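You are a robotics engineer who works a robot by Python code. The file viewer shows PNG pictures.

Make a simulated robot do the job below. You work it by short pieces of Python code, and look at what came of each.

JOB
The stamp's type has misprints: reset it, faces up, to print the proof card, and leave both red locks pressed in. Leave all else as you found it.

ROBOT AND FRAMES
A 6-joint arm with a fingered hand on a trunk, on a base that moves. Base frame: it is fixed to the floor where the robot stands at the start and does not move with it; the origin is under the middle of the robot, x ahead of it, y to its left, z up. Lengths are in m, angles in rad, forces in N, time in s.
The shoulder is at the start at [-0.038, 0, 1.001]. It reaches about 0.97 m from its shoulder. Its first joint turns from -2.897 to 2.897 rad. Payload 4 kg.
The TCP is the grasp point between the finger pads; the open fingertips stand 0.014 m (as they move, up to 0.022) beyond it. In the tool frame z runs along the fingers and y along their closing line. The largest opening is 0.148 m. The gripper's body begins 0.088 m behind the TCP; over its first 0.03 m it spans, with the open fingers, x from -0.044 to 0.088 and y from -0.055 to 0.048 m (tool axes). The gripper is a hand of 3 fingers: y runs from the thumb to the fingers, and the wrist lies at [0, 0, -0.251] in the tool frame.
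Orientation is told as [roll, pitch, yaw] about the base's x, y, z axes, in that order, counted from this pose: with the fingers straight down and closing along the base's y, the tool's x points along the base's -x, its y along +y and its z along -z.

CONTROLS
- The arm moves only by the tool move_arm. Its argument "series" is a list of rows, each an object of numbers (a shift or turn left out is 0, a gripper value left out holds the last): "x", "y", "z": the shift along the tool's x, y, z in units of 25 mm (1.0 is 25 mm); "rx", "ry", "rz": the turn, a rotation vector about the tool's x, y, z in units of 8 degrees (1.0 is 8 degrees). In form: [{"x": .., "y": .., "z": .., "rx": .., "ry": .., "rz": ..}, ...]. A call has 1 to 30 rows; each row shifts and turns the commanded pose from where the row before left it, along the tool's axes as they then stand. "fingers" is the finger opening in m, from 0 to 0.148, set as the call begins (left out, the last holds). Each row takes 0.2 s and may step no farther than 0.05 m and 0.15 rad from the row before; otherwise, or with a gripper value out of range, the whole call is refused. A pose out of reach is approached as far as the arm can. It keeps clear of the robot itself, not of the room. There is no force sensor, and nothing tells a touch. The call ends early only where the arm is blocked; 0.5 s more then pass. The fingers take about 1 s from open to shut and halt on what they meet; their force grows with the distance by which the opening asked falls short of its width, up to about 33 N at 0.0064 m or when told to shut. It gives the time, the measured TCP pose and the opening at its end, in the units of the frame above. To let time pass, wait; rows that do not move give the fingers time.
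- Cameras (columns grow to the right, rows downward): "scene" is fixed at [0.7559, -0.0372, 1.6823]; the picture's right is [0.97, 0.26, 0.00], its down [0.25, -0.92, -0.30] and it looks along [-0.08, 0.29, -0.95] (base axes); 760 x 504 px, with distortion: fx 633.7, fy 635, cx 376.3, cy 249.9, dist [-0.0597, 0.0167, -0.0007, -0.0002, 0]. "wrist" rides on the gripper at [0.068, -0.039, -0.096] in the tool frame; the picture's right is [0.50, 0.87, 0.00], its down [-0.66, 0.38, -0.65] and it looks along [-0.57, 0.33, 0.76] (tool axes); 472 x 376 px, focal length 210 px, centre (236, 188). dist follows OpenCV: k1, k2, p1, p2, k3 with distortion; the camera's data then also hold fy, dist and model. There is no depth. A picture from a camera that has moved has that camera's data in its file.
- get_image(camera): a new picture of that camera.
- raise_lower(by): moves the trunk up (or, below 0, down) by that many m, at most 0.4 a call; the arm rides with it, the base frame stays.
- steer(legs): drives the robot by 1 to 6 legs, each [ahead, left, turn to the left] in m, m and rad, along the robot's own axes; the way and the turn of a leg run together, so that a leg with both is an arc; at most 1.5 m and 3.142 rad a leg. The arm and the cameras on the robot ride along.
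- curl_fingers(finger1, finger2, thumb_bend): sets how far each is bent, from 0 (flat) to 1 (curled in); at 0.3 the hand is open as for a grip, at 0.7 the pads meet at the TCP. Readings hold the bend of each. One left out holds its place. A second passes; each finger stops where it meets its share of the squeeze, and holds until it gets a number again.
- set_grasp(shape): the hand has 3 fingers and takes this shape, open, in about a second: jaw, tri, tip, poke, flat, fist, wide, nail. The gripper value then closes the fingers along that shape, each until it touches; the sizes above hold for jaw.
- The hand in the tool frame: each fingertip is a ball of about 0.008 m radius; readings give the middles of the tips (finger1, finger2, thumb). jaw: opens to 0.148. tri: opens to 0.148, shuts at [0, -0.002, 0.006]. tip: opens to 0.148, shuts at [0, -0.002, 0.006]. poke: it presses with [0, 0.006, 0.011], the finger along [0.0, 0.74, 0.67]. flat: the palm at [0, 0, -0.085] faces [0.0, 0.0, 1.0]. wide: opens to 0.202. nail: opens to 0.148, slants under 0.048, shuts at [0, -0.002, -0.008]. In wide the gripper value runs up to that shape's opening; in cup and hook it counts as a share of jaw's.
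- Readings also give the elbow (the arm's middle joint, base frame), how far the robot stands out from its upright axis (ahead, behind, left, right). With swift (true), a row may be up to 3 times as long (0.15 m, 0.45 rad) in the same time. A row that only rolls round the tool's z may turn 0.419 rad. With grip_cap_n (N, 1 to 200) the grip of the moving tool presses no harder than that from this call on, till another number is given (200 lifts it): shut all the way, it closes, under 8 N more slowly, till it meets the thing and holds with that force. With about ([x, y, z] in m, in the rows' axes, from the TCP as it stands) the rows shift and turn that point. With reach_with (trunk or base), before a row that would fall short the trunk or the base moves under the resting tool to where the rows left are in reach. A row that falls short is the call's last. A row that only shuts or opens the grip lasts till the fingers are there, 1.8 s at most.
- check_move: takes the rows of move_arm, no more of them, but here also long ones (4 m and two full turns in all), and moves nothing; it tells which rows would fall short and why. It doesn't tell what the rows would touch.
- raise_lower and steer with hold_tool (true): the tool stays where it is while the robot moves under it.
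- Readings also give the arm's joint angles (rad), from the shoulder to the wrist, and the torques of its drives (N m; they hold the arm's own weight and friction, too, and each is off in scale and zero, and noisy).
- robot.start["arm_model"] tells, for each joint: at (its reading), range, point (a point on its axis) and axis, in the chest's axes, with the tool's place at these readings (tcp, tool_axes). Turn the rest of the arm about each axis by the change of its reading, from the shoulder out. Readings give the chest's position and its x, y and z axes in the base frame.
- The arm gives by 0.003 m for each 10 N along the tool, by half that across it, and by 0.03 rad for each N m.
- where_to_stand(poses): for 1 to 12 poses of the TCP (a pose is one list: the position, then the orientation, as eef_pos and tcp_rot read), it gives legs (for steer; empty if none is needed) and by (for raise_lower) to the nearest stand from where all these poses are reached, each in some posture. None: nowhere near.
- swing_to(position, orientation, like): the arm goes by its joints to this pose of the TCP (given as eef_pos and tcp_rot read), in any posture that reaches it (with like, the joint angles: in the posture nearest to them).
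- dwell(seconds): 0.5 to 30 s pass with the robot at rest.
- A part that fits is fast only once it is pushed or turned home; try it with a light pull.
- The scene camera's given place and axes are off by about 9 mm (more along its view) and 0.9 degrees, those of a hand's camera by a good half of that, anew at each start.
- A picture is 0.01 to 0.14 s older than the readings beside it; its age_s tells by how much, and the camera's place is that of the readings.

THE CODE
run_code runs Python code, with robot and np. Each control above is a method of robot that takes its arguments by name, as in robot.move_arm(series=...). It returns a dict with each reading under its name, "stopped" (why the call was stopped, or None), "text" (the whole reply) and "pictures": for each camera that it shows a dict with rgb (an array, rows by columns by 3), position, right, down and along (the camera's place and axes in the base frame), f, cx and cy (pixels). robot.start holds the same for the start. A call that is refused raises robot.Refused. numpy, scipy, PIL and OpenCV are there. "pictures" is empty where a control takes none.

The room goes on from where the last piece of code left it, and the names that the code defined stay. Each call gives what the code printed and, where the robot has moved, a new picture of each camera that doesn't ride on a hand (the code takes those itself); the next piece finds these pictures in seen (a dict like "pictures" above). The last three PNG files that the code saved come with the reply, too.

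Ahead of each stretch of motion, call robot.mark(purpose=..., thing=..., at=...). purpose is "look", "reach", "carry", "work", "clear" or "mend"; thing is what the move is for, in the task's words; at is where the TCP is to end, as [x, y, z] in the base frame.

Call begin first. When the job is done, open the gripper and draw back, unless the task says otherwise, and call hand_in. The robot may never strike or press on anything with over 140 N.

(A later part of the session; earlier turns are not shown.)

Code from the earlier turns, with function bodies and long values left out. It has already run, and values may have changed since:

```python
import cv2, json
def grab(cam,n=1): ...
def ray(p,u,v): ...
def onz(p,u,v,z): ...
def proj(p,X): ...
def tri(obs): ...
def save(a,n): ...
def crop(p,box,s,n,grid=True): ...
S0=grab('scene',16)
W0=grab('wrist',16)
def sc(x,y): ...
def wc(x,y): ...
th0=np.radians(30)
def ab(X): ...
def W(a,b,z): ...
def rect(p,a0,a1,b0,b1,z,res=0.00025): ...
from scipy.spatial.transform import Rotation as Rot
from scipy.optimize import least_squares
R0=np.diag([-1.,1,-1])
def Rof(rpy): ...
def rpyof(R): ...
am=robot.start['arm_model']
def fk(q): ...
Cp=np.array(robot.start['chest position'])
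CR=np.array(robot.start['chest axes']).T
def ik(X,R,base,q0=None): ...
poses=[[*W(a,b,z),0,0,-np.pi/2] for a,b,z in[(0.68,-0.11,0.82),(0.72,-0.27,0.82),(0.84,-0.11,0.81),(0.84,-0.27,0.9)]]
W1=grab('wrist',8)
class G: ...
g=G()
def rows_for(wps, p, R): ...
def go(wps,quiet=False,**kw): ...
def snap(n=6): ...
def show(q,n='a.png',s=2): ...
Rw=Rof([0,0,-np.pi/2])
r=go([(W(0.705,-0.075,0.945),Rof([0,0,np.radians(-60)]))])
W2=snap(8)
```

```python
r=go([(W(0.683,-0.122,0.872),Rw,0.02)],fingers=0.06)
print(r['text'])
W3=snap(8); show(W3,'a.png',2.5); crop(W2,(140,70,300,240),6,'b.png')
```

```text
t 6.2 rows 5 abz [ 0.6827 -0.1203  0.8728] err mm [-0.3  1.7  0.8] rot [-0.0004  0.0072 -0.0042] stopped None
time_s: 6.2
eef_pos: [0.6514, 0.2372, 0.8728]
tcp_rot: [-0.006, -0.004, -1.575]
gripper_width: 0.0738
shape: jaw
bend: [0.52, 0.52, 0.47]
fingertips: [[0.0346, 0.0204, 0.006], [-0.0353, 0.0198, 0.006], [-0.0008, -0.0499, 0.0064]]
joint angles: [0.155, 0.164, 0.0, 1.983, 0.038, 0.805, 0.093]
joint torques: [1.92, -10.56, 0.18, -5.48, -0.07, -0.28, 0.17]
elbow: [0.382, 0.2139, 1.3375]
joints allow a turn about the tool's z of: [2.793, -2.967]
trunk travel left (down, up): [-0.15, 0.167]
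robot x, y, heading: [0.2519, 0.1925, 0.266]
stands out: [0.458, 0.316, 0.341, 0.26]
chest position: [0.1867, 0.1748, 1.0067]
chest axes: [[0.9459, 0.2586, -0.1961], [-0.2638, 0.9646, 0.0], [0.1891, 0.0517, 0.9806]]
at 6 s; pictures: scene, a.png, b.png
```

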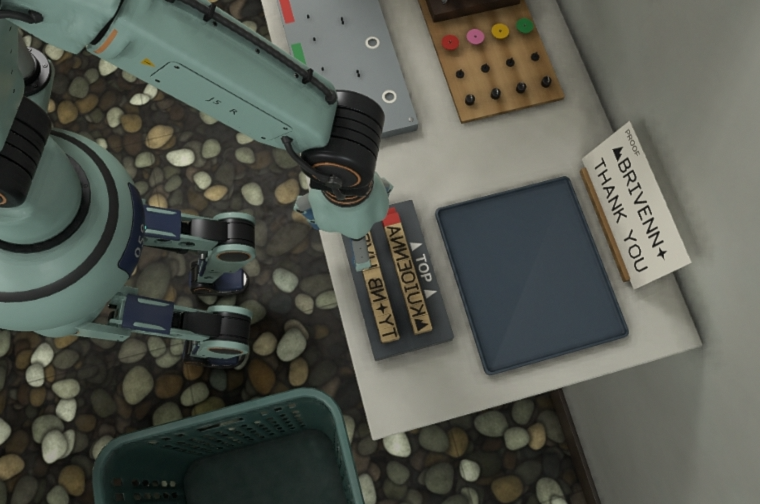

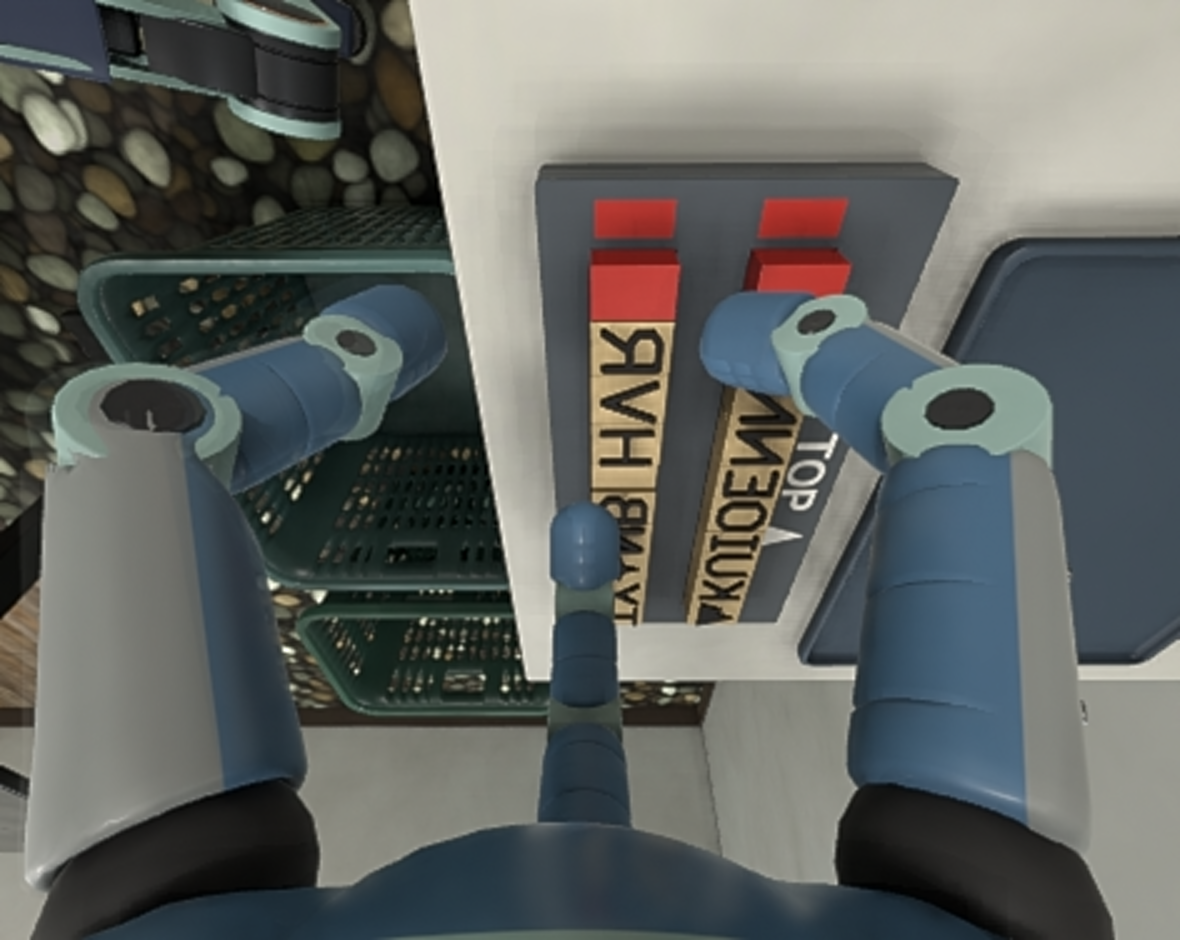

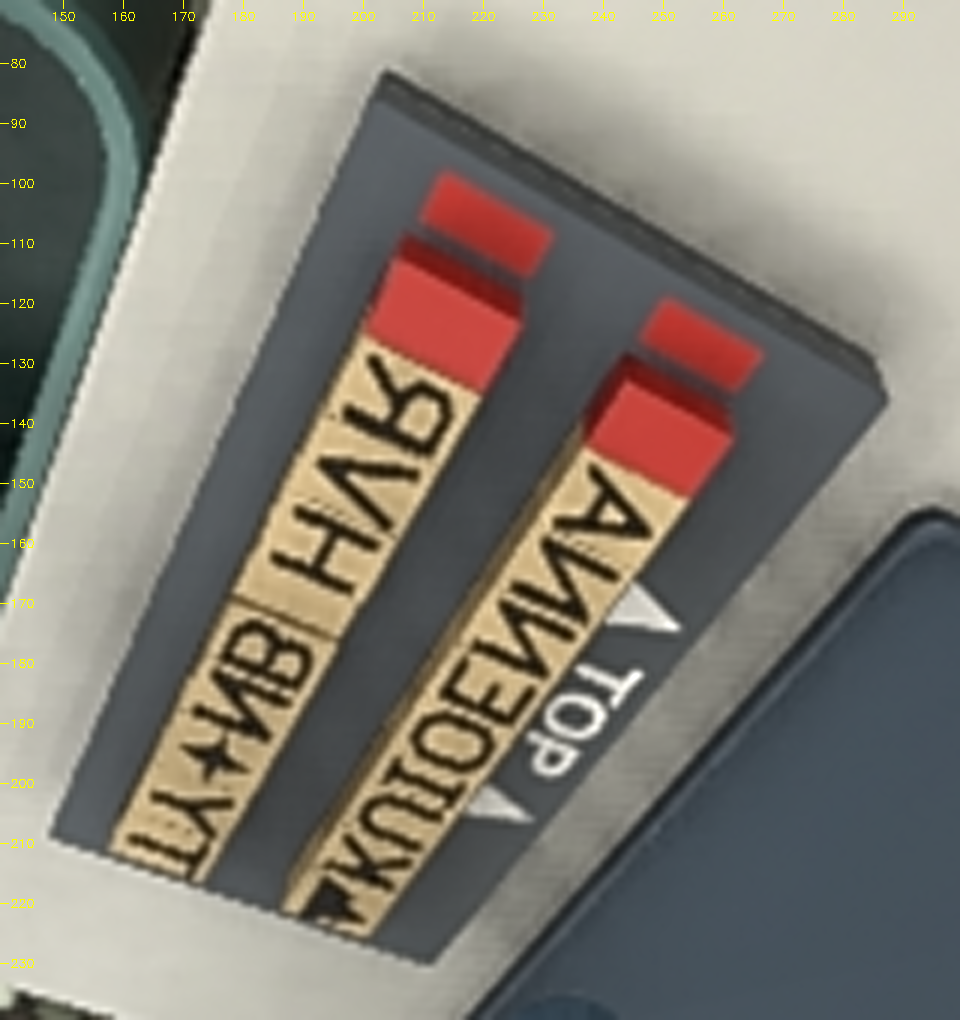

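```python
rr=robot.get_image(camera='wrist'); print(rr['text']); print(rr.keys())
W3=snap(8)
def camtool(q,r):
    R=Rof(r['tcp_rot']); p=np.array(r['eef_pos'])
    return R.T@(q['position']-p), R.T@np.stack([q['right'],q['down'],q['along']],1)
for q in (W0,W1,W2,W3):
    t,Rc=camtool(q,q['r']); print(np.round(t,4),np.round(Rc.T,4).tolist(),q['f'])
show(W3,'a.png',2.5)
S3=grab('scene',8); crop(S3,(270,160,440,300),6,'b.png')
```

```text
taken
dict_keys(['stopped', 'text', 'taken', 'pictures'])
[ 0.0686 -0.0375 -0.0967] [[0.5002, 0.8659, -0.001], [-0.656, 0.3782, -0.6533], [-0.5653, 0.3275, 0.7572]] 210.2
[ 0.0679 -0.0386 -0.098 ] [[0.4997, 0.8661, -0.0024], [-0.6575, 0.3777, -0.652], [-0.5638, 0.3274, 0.7583]] 210.2
[ 0.0687 -0.0383 -0.0961] [[0.4991, 0.8666, 0.001], [-0.6542, 0.3777, -0.6552], [-0.5682, 0.3263, 0.7554]] 210.2
[ 0.0687 -0.0398 -0.0972] [[0.5004, 0.8657, -0.0025], [-0.656, 0.3773, -0.6538], [-0.5651, 0.3286, 0.7568]] 210.2
at 6 s; pictures: a.png, b.png
```

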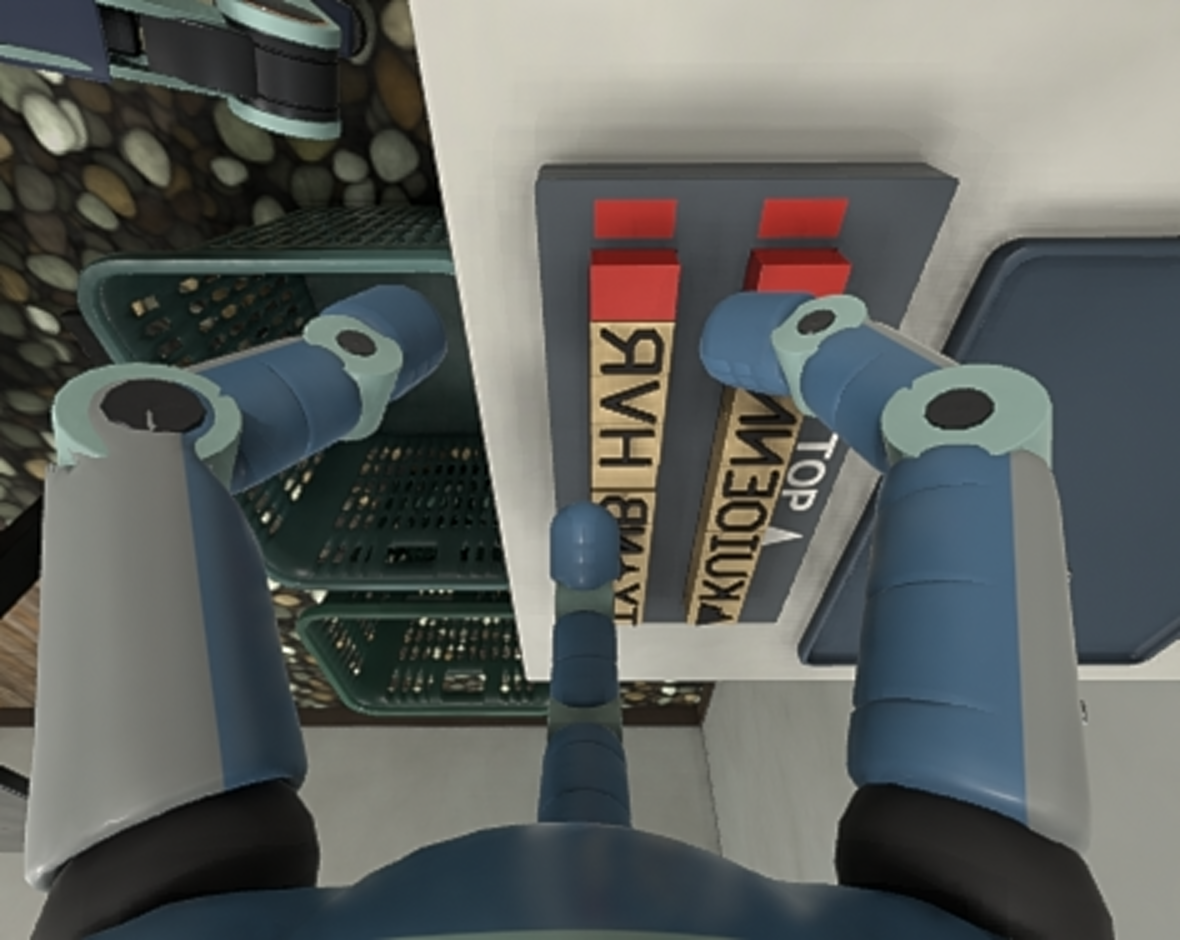

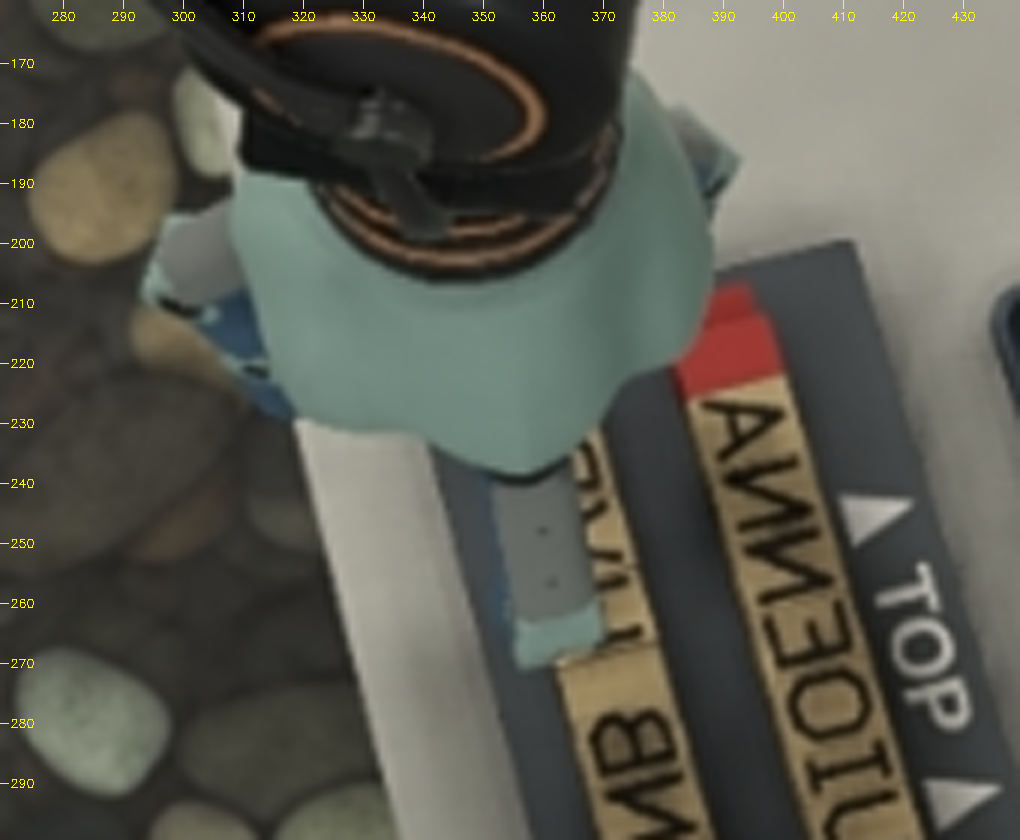

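```python
tc=np.array([0.0685,-0.0386,-0.097]); Rc=np.array([[0.5,0.866,0],[-0.656,0.378,-0.6535],[-0.5655,0.3275,0.757]]).T
u_,s_,v_=np.linalg.svd(Rc); Rc=u_@v_
CT=dict(position=tc,right=Rc[:,0],down=Rc[:,1],along=Rc[:,2],f=210.2,cx=236,cy=188)
def onplane(u,v,az,off):
    e=np.array([np.cos(az),np.sin(az),0]); n=np.array([np.sin(az),-np.cos(az),0])
    if n@tc<0: n=-n
    o,d=ray(CT,u,v); t=(off-o@n)/(d@n); X=o+t*d; return np.round([X@e,X[2]],4)
f1,tb=np.radians(30),np.radians(-90)
for off in (0.007,0.009):
  print('off',off)
  print('open f1 dip',onplane(789/2-.5,207/2-.5,f1,off),'pip',onplane(828/2-.5,325/2-.5,f1,off+.001))
  print('open th dip',onplane(132/2-.5,209/2-.5,tb,off),'pip',onplane(98/2-.5,322/2-.5,tb,off+.001))
  print('now f1 dip',onplane(816/2.5-.5,321/2.5-.5,f1,off),'pip',onplane(959/2.5-.5,409/2.5-.5,f1,off+.001))
  print('now th dip',onplane(356/2.5-.5,343/2.5-.5,tb,off),'pip',onplane(153/2.5-.5,404/2.5-.5,tb,off+.001))
def drawtips(q,n,s=3,cam=None):
    cam=cam or CT
    a=np.clip(cv2.resize(q['rgb'],None,fx=s,fy=s,interpolation=cv2.INTER_CUBIC),0,255).astype(np.uint8).copy()
    for t in q['r']['fingertips']:
        t=np.array(t); d=t-cam['position']; D=np.linalg.norm(d); d/=D
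        e1=np.cross(d,[0,0,1.]); e1/=np.linalg.norm(e1); e2=np.cross(d,e1)
        ph=np.linspace(0,2*np.pi,40)
        P=t+0.008*(np.cos(ph)[:,None]*e1+np.sin(ph)[:,None]*e2)
        uv=((proj(cam,P)+.5)*s).astype(np.int32); cv2.polylines(a,[uv],True,(255,255,0),1)
    save(a,n)
drawtips(W3,'a.png'); drawtips(W2,'b.png')
```

```text
off 0.007
open f1 dip [ 0.0829 -0.0055] pip [ 0.0697 -0.0419]
open th dip [ 0.0843 -0.0087] pip [ 0.0709 -0.0419]
now f1 dip [ 0.0556 -0.0004] pip [ 0.0631 -0.0376]
now th dip [ 0.0535 -0.0074] pip [ 0.0685 -0.0404]
off 0.009
open f1 dip [ 0.0814 -0.0085] pip [ 0.0687 -0.0438]
open th dip [ 0.0828 -0.0115] pip [ 0.0699 -0.0437]
now f1 dip [ 0.0551 -0.0036] pip [ 0.0624 -0.0396]
now th dip [ 0.0531 -0.0104] pip [ 0.0675 -0.0423]
at 6 s; pictures: a.png, b.png
```

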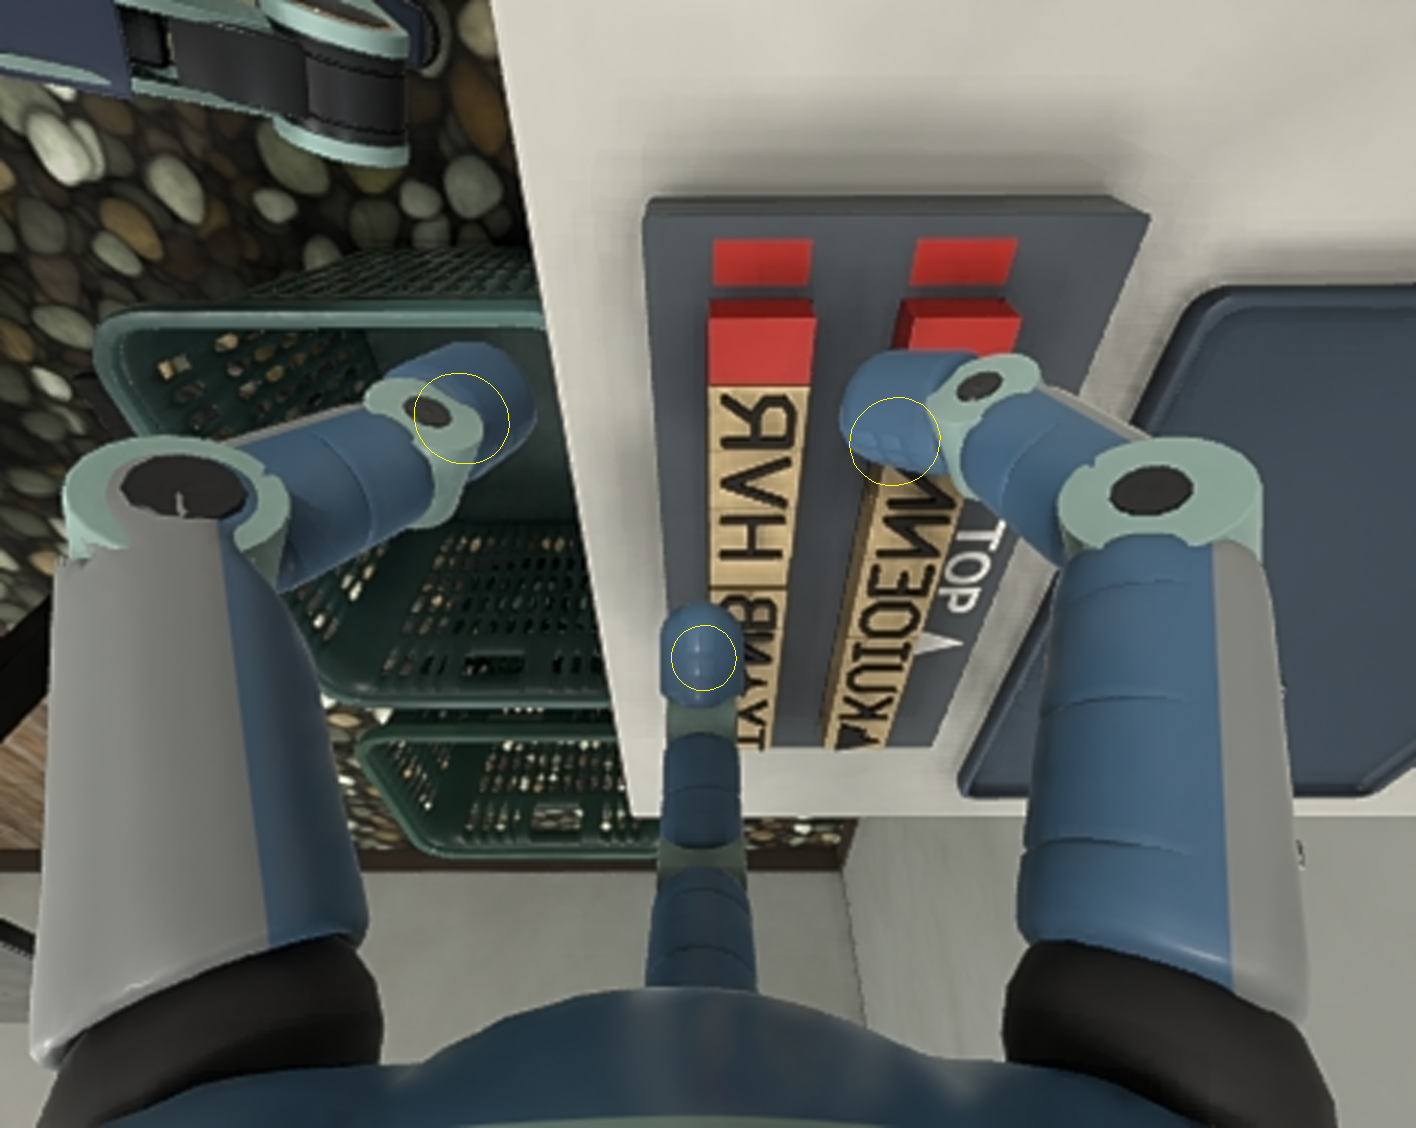

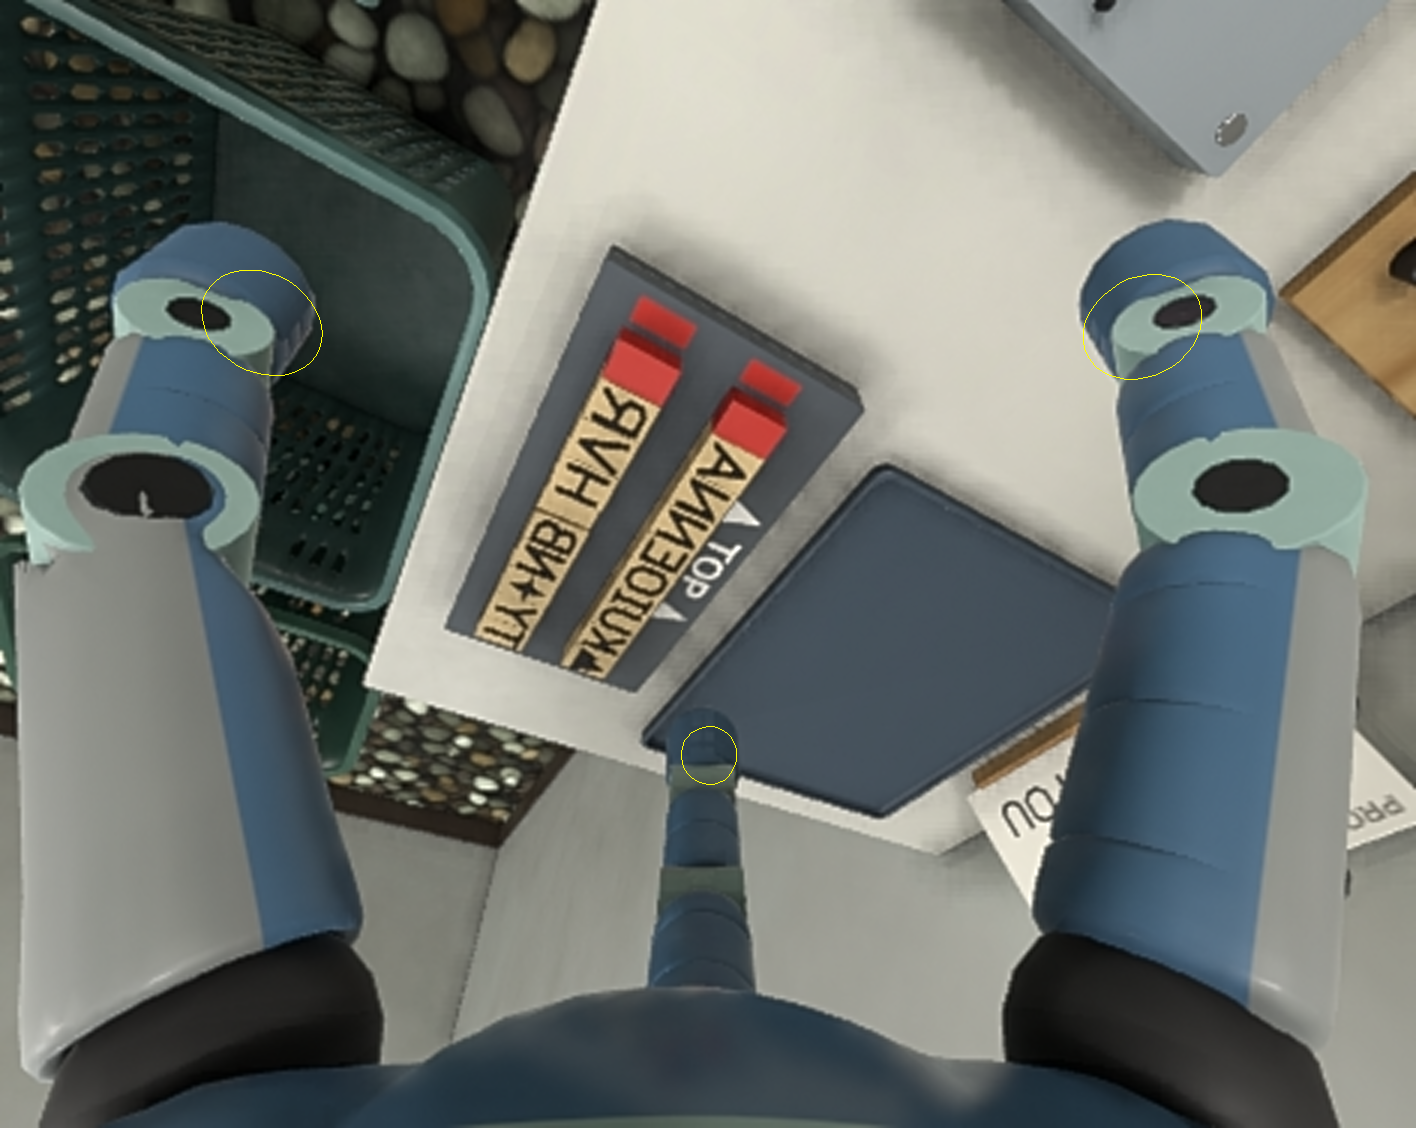

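```python
from scipy.ndimage import map_coordinates, gaussian_filter
D=dict(ub0=-0.0285,ub1=0.0865,vb0=-0.022,vb1=0.192,hb=0.02,du=0.047,L=0.0258,p=0.018,hs=0.013,Ll=0.025,wl=0.016,hl=0.013,Lp=0.023,vp0=0.181,vp1=0.191)
DK=list(D)
def edges(D,rows=(0,1),locks=(0,1)):
    d=type('o',(),D); E=[]
    def add(n,a,b): E.append((n,np.array(a,float),np.array(b,float)))
    add('bu0',(d.ub0,d.vb0,0),(d.ub0,d.vb1,0)); add('bu1',(d.ub1,d.vb0,0),(d.ub1,d.vb1,0))
    add('bv0',(d.ub0,d.vb0,0),(d.ub1,d.vb0,0)); add('bv1',(d.ub0,d.vb1,0),(d.ub1,d.vb1,0))
    add('Bu0',(d.ub0,d.vb0,-d.hb),(d.ub0,d.vb1,-d.hb)); add('Bv1',(d.ub0,d.vb1,-d.hb),(d.ub1,d.vb1,-d.hb))
    for k in (0,1):
        u=k*d.du; e=9*d.p
        for s in(-1,1):
            add(f'r{k}{s}',(u+s*d.L/2,0,d.hs),(u+s*d.L/2,e,d.hs))
            add(f'l{k}{s}',(u+s*d.Ll/2,e,d.hl),(u+s*d.Ll/2,e+d.wl,d.hl))
            add(f'p{k}{s}',(u+s*d.Lp/2,d.vp0,0),(u+s*d.Lp/2,d.vp1,0))
        add(f'r{k}e',(u-d.L/2,0,d.hs),(u+d.L/2,0,d.hs))
        add(f'l{k}a',(u-d.Ll/2,e,d.hl),(u+d.Ll/2,e,d.hl)); add(f'l{k}b',(u-d.Ll/2,e+d.wl,d.hl),(u+d.Ll/2,e+d.wl,d.hl))
        add(f'l{k}f',(u-d.Ll/2,e+d.wl,0),(u+d.Ll/2,e+d.wl,0))
        add(f'p{k}a',(u-d.Lp/2,d.vp0,0),(u+d.Lp/2,d.vp0,0)); add(f'p{k}b',(u-d.Lp/2,d.vp1,0),(u+d.Lp/2,d.vp1,0))
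    return E
def pts(D):
    d=type('o',(),D); P={}; e=9*d.p
    P['bnl']=(d.ub0,d.vb1,0);P['bfl']=(d.ub1,d.vb1,0);P['bne']=(d.ub0,d.vb0,0);P['bfe']=(d.ub1,d.vb0,0)
    for k in(0,1):
        for s,n in((-1,'n'),(1,'f')):
            u=k*d.du
            P[f'e{k}{n}']=(u+s*d.L/2,0,d.hs); P[f'la{k}{n}']=(u+s*d.Ll/2,e,d.hl); P[f'lb{k}{n}']=(u+s*d.Ll/2,e+d.wl,d.hl)
            P[f'pa{k}{n}']=(u+s*d.Lp/2,d.vp0,0); P[f'pb{k}{n}']=(u+s*d.Lp/2,d.vp1,0)
    return P
def cv(box,s,dct): return {k:(box[0]+x/s-.5,box[1]+y/s-.5) for k,(x,y) in dct.items()}
M={}
M['S0']=cv((325,185),7,dict(bnl=(90,235),bfl=(610,104),e0n=(393,1105),e0f=(524,1075),e1n=(625,1045),e1f=(753,1015),la0n=(195,345),la0f=(315,320),la1n=(415,290),la1f=(533,262),lb0n=(178,275),lb0f=(291,245),pb0n=(168,235),pb0f=(273,210),pb1n=(384,182),pb1f=(490,155)))
M['W0']=cv((130,180),9,dict(bnl=(1018,245),bne=(132,256),e0n=(206,333),e0f=(228,400),e1n=(252,452),e1f=(277,515),la0n=(881,328),la0f=(885,398),la1n=(885,452),lb0n=(945,326),lb0f=(947,396),pb0n=(998,293),pb0f=(998,352),pb1n=(998,412),pb1f=(998,470)))
M['W1']=cv((0,0),2,dict(la1n=(174,46),lb1n=(207,52),lb1f=(211,104),la1f=(180,97),pb1n=(238,63),pb1f=(241,107)))
M['W2']=cv((140,70),6,dict(bnl=(372,100),bfl=(888,400),bfe=(430,965),bne=(50,833),lb0n=(395,258),lb0f=(523,320),la0f=(484,392),la0n=(362,335),lb1n=(619,385),lb1f=(734,438),la1f=(690,498),la1n=(582,447),e0n=(112,850),pb0n=(441,171),pb0f=(553,233),pa0f=(530,277),pa0n=(419,217),pb1n=(665,295),pb1f=(764,352),pa1f=(738,394),pa1n=(640,338)))
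M['W3']=cv((0,0),2.5,dict(bnl=(536,181),bfl=(958,181),bfe=(778,622),pb0n=(594,199),pb0f=(676,199),pa0f=(674,238),pa0n=(594,238),lb0n=(591,265),lb0f=(679,265),la0f=(675,321),la0n=(591,321),pb1n=(764,199),pb1f=(848,199),pa1f=(837,237),pa1n=(758,237),lb1n=(762,264),lb1f=(850,264),e1f=(738,624)))
V=dict(S0=S0,W0=W0,W1=W1,W2=W2,W3=W3)
def adj(q,x):
    Rq=np.stack([q['right'],q['down'],q['along']],1); u_,s_,v_=np.linalg.svd(Rq); Rq=u_@v_
    o={k:q[k] for k in q if k not in('position','right','down','along')}
    o['position']=q['position']+Rq@x[:3]; Rn=Rq@Rot.from_rotvec(x[3:6]).as_matrix()
    o['right'],o['down'],o['along']=Rn.T; return o
def S2W(sp,P):
    return np.atleast_2d(P)@Rot.from_euler('z',sp[3]).as_matrix().T+sp[:3]
def unpack(x):
    return x[:4],x[4:10],x[10:16],dict(zip(DK,x[16:16+len(DK)])),x[16+len(DK):].reshape(-1,6)
WV=['W0','W1','W2','W3']
def cams(x):
    sp,mw,ms,Dx,nz=unpack(x)
    C={'S0':adj(S0,ms)}
    for i,n in enumerate(WV): C[n]=adj(adj(V[n],mw),nz[i])
    return C
D0=np.array([D[k] for k in DK])
def prior(x,sn=(0.0005,0.0015)):
    sp,mw,ms,Dx,nz=unpack(x)
    return np.r_[mw[:3]/0.004,mw[3:]/0.007,ms[:3]/0.008,ms[3:]/0.012,(x[16:16+len(DK)]-D0)/0.005,(nz[:,:3]/sn[0]).ravel(),(nz[:,3:]/sn[1]).ravel()]
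def res(x):
    sp,mw,ms,Dx,nz=unpack(x); P=pts(Dx); C=cams(x); o=[]
    for n,m in M.items():
        o.append((proj(C[n],S2W(sp,[P[k] for k in m]))-np.array(list(m.values()))).ravel()/0.35)
    return np.r_[np.concatenate(o),prior(x)]
x0=np.r_[W(0.692,-0.279,0.808),th0,np.zeros(12),D0,np.zeros(6*len(WV))]
s=least_squares(res,x0,loss='soft_l1',x_scale=0.001); xB=s.x
def rep(x):
    sp,mw,ms,Dx,nz=unpack(x); np.set_printoptions(suppress=True,linewidth=160)
    print('stamp',np.round(ab(sp[:3]),4),np.degrees(sp[3])); print('mw',np.round(mw*1000,2)); print('ms',np.round(ms*1000,2)); print({k:round(v*1000,2) for k,v in Dx.items()}); print(np.round(nz*1000,2))
rep(xB); print(np.sqrt(np.mean(s.fun**2)))
```

```text
stamp [ 0.6963 -0.2723  0.8164] 29.945434282026056
mw [ 1.43  4.33  0.87 -8.45  0.66  5.26]
ms [ 4.33 -4.75 10.68  4.68 -0.44 -3.03]
{'ub0': np.float64(-26.56), 'ub1': np.float64(84.85), 'vb0': np.float64(-16.34), 'vb1': np.float64(191.89), 'hb': np.float64(20.0), 'du': np.float64(46.08), 'L': np.float64(25.34), 'p': np.float64(17.62), 'hs': np.float64(11.7), 'Ll': np.float64(24.21), 'wl': np.float64(15.9), 'hl': np.float64(11.76), 'Lp': np.float64(22.47), 'vp0': np.float64(177.85), 'vp1': np.float64(187.59)}
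[[-0.06 -0.02  0.02  0.18 -0.1   1.24]
 [-0.1   0.13  0.   -0.16 -0.08 -0.38]
 [ 0.32 -0.48 -1.38  0.66  0.45  0.32]
 [-0.09  0.35  1.09 -1.06 -0.22 -0.79]]
0.8938729013188195
at 6 s; pictures: none, as the robot has not moved
```

```python
def lin(q):
    if 'lin' not in q: q['lin']=q['rgb'].astype(np.float64)
    return q['lin']
def find_edge(q,c,A,B,rng=1.5,thr=10,sp=2.0,trim=1.5):
    a,b=proj(c,[A,B]); 
    if min((A-c['position'])@c['along'],(B-c['position'])@c['along'])<0.02: return []
    Lp=np.linalg.norm(b-a); n=int(Lp/sp)
    if n<2: return []
    ts=np.linspace(0,1,4*n+1); X=A+ts[:,None]*(B-A); uv=proj(c,X)
    cum=np.r_[0,np.cumsum(np.linalg.norm(np.diff(uv,axis=0),axis=1))]
    ss=np.arange(trim+0.5,cum[-1]-trim,sp); tt=np.interp(ss,cum,ts)
    tg=(b-a)/Lp; nr=np.array([-tg[1],tg[0]]); im=lin(q); H,Wd=im.shape[:2]; out=[]
    off=np.arange(-rng-1,rng+1.01,0.125)
    for t in tt:
        u=proj(c,A+t*(B-A))[0]
        if not(4<u[0]<Wd-5 and 4<u[1]<H-5): continue
        pr=0
        for dl in(-0.7,0,0.7):
            P=u+dl*tg+off[:,None]*nr
            pr=pr+np.stack([map_coordinates(im[...,k],[P[:,1],P[:,0]],order=1) for k in range(3)],1)/3
        gm=np.linalg.norm(pr[8:]-pr[:-8],axis=1); o=off[4:-4]
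        gs=gaussian_filter(gm,2,mode='nearest'); i=np.argmax(gs*np.exp(-0.5*(o/(1.2*rng))**2))
        while 0<i<len(gs)-1 and gs[i+1]>gs[i]: i+=1
        while 0<i<len(gs)-1 and gs[i-1]>gs[i]: i-=1
        if i<2 or i>len(gs)-3 or gs[i]<thr: continue
        w=np.clip(gs-0.6*gs[i],0,None); lo=i;hi=i
        while lo>0 and w[lo-1]>0: lo-=1
        while hi<len(w)-1 and w[hi+1]>0: hi+=1
        oo=(w[lo:hi+1]*o[lo:hi+1]).sum()/w[lo:hi+1].sum()
        if abs(oo)>rng: continue
        out.append((t,u+oo*nr,nr))
    return out
use={'S0':'bu0 bu1 bv1 r0-1 r01 r1-1 r11 l0a l1a l0-1 l01 l11 p0b p1b p0-1 p01 p1-1 p11',
'W0':'bv0 bv1 Bu0 r0-1 r01 r1-1 r0e r1e l0a l1a l0b l0-1 l01 p0a p0b p1a p1b p0-1 p01 p1-1 p11',
'W1':'bu1 Bv1 r1-1 r11 l1a l1b l11 l1-1 l1f p1a p1b p1-1 p11',
'W2':'bu0 bu1 bv0 bv1 Bv1 r0-1 r01 r1-1 r11 l0a l1a l0b l1b l0f l1f l0-1 l01 l1-1 l11 p0a p0b p1a p1b p0-1 p01 p1-1 p11',
'W3':'bu0 bu1 bv0 bv1 Bv1 r0-1 r01 r1-1 r11 l0a l0b l1b l0f l1f l0-1 l01 l11 p0a p0b p1a p1b p0-1 p01 p1-1 p11'}
def measure(x,rng=1.5):
    sp,mw,ms,Dx,nz=unpack(x); C=cams(x); E=edges(Dx); O={}
    for n in use:
        o=[]
        for j,(nm,A,B) in enumerate(E):
            if nm in use[n].split():
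                f=find_edge(V[n],C[n],*S2W(sp,[A,B]),rng=rng); wgt=1/np.sqrt(max(1,len(f)/6))
                o+=[(j,t,*uv,*nr,wgt) for t,uv,nr in f]
        O[n]=np.array(o)
    return O
def eres(c,sp,E,o):
    A=np.array([e[1] for e in E]);B=np.array([e[2] for e in E]); j=o[:,0].astype(int)
    X=S2W(sp,A[j]+o[:,1:2]*(B[j]-A[j])); return ((proj(c,X)-o[:,2:4])*o[:,4:6]).sum(1)
def rob(r,s=0.25): return np.sign(r)*np.sqrt(np.log1p((r/s)**2))
def res2(x,O,sn):
    sp,mw,ms,Dx,nz=unpack(x); C=cams(x); E=edges(Dx)
    return np.r_[np.concatenate([rob(eres(C[n],sp,E,O[n]))*O[n][:,6] for n in O]),prior(x,sn)]
for sn in [(0.0005,0.0015),(0.00005,0.0002)]:
    x=xB.copy()
    for it in range(3):
        O=measure(x); s=least_squares(res2,x,args=(O,sn),x_scale=0.001,max_nfev=30); x=s.x
    rep(x); print('cost',s.cost)
    sp,mw,ms,Dx,nz=unpack(x); C=cams(x); E=edges(Dx)
    print({n:round(float(np.median(abs(eres(C[n],sp,E,O[n])))),3) for n in O})
    if sn[0]==0.0005: xC=x.copy()
    else: xD=x.copy()
def overlay(q,c,sp,Dx,n,s=3,box=None,E=None):
    a=np.clip(cv2.resize(q['rgb'],None,fx=s,fy=s,interpolation=cv2.INTER_CUBIC),0,255).astype(np.uint8).copy()
    for nm,A,B in (E or edges(Dx)):
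        X=S2W(sp,[A,B])
        if ((X-c['position'])@c['along']).min()<0.02: continue
        uv=((proj(c,X)+.5)*s*16-8).astype(np.int32); cv2.line(a,tuple(map(int,uv[0])),tuple(map(int,uv[1])),(0,255,255),1,cv2.LINE_AA,4)
    if box: a=a[box[1]*s:box[3]*s,box[0]*s:box[2]*s]
    save(a,n)
sp,mw,ms,Dx,nz=unpack(xC); C=cams(xC)
overlay(W3,C['W3'],sp,Dx,'a.png',6,(200,55,400,260)); overlay(W2,C['W2'],sp,Dx,'b.png',6,(140,70,300,240))
```

```text
stamp [ 0.6974 -0.2707  0.82  ] 30.085084265357455
mw [  2.3    3.61  -1.47 -15.84   1.69   2.34]
ms [ 7.65 -0.5  13.99 12.27 -3.78 -0.51]
{'ub0': np.float64(-26.99), 'ub1': np.float64(84.74), 'vb0': np.float64(-17.75), 'vb1': np.float64(192.24), 'hb': np.float64(17.83), 'du': np.float64(45.82), 'L': np.float64(24.15), 'p': np.float64(17.56), 'hs': np.float64(11.84), 'Ll': np.float64(24.17), 'wl': np.float64(16.33), 'hl': np.float64(11.62), 'Lp': np.float64(22.22), 'vp0': np.float64(177.68), 'vp1': np.float64(187.44)}
[[-0.08 -0.07 -0.04  0.19 -0.32  0.37]
 [-0.2   0.08  0.26 -0.36 -0.13 -0.17]
 [ 0.42 -0.49 -0.91  1.42  0.98  0.85]
 [-0.1   0.53  0.68 -1.98 -0.46 -0.94]]
cost 102.42928428667389
{'S0': 0.103, 'W0': 0.141, 'W1': 0.083, 'W2': 0.078, 'W3': 0.133}
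stamp [ 0.6978 -0.2746  0.8163] 29.87181053808756
mw [  5.45   8.84   2.72   3.7  -12.98  -2.5 ]
ms [ 9.73  5.92  6.05 13.77 -3.84  4.29]
{'ub0': np.float64(-27.61), 'ub1': np.float64(85.55), 'vb0': np.float64(-16.76), 'vb1': np.float64(192.44), 'hb': np.float64(18.14), 'du': np.float64(46.33), 'L': np.float64(24.52), 'p': np.float64(17.52), 'hs': np.float64(10.23), 'Ll': np.float64(24.52), 'wl': np.float64(16.57), 'hl': np.float64(11.61), 'Lp': np.float64(22.43), 'vp0': np.float64(177.82), 'vp1': np.float64(187.72)}
[[-0.01  0.02 -0.   -0.15 -0.1   0.02]
 [-0.05  0.01 -0.02 -0.02 -0.24 -0.11]
 [ 0.12 -0.13 -0.06  0.54  0.49  0.16]
 [-0.06  0.1   0.08 -0.37 -0.16 -0.07]]
cost 222.01224289045774
{'S0': 0.087, 'W0': 0.249, 'W1': 0.167, 'W2': 0.231, 'W3': 0.202}
at 6 s; pictures: a.png, b.png
```

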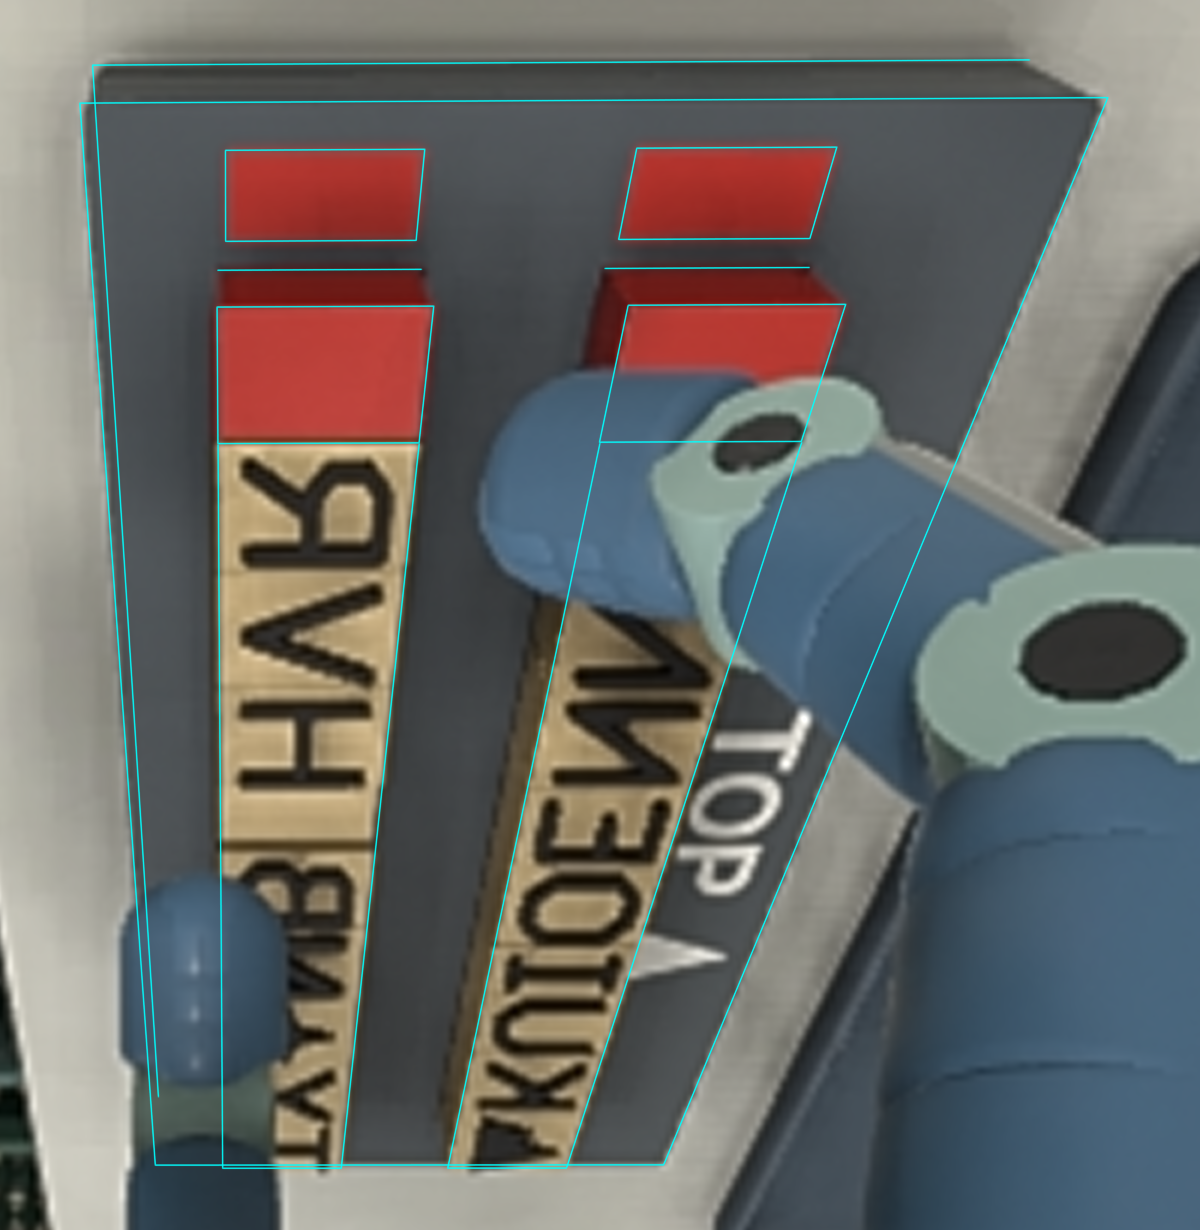

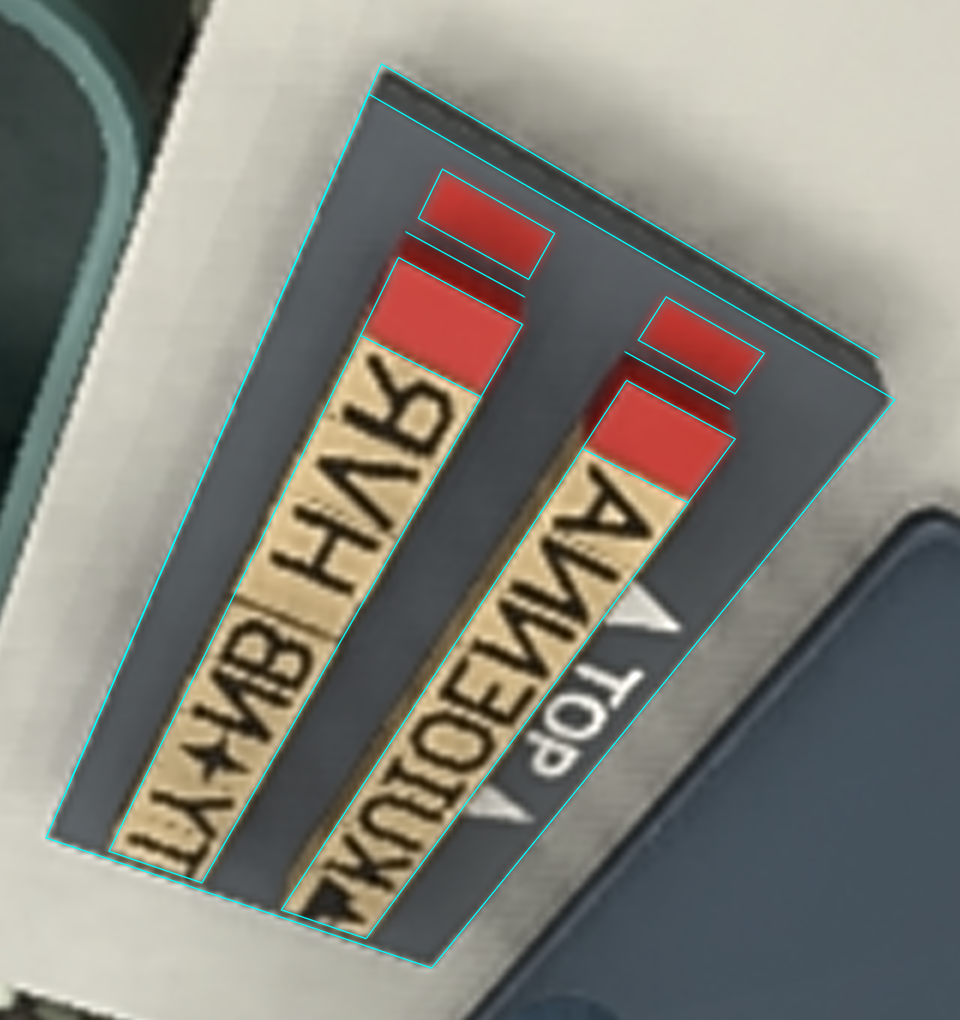

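```python
def curl(**kw):
    r=robot.curl_fingers(**kw); g.r=r
    print('t',r['time_s'],'bend',r['bend'],'tips',r['fingertips'],'abz',np.round(ab(r['eef_pos']),4),r['stopped']); return r
r=robot.set_grasp(shape='wide'); g.r=r; print(r['bend'],r['fingertips'])
Wwide=snap(4)
r=curl(finger1=0.05,thumb_bend=0.7)
W4=snap(8)
CTc=adj(CT,unpack(xC)[1])
drawtips(W4,'a.png',3,CTc)
S4=grab('scene',8); crop(S4,(250,140,480,340),5,'b.png')
```

```text
[0.08, 0.08, 0.33] [[0.0936, 0.053, -0.0094], [-0.0929, 0.0531, -0.009], [-0.0001, -0.1025, -0.006]]
t 8.8 bend [0.05, 0.04, 0.2] tips [[0.0952, 0.0552, -0.0112], [-0.0956, 0.0553, -0.0121], [0.0002, -0.0251, 0.0141]] abz [ 0.6827 -0.1201  0.873 ] None
at 9 s; pictures: scene, a.png, b.png
```

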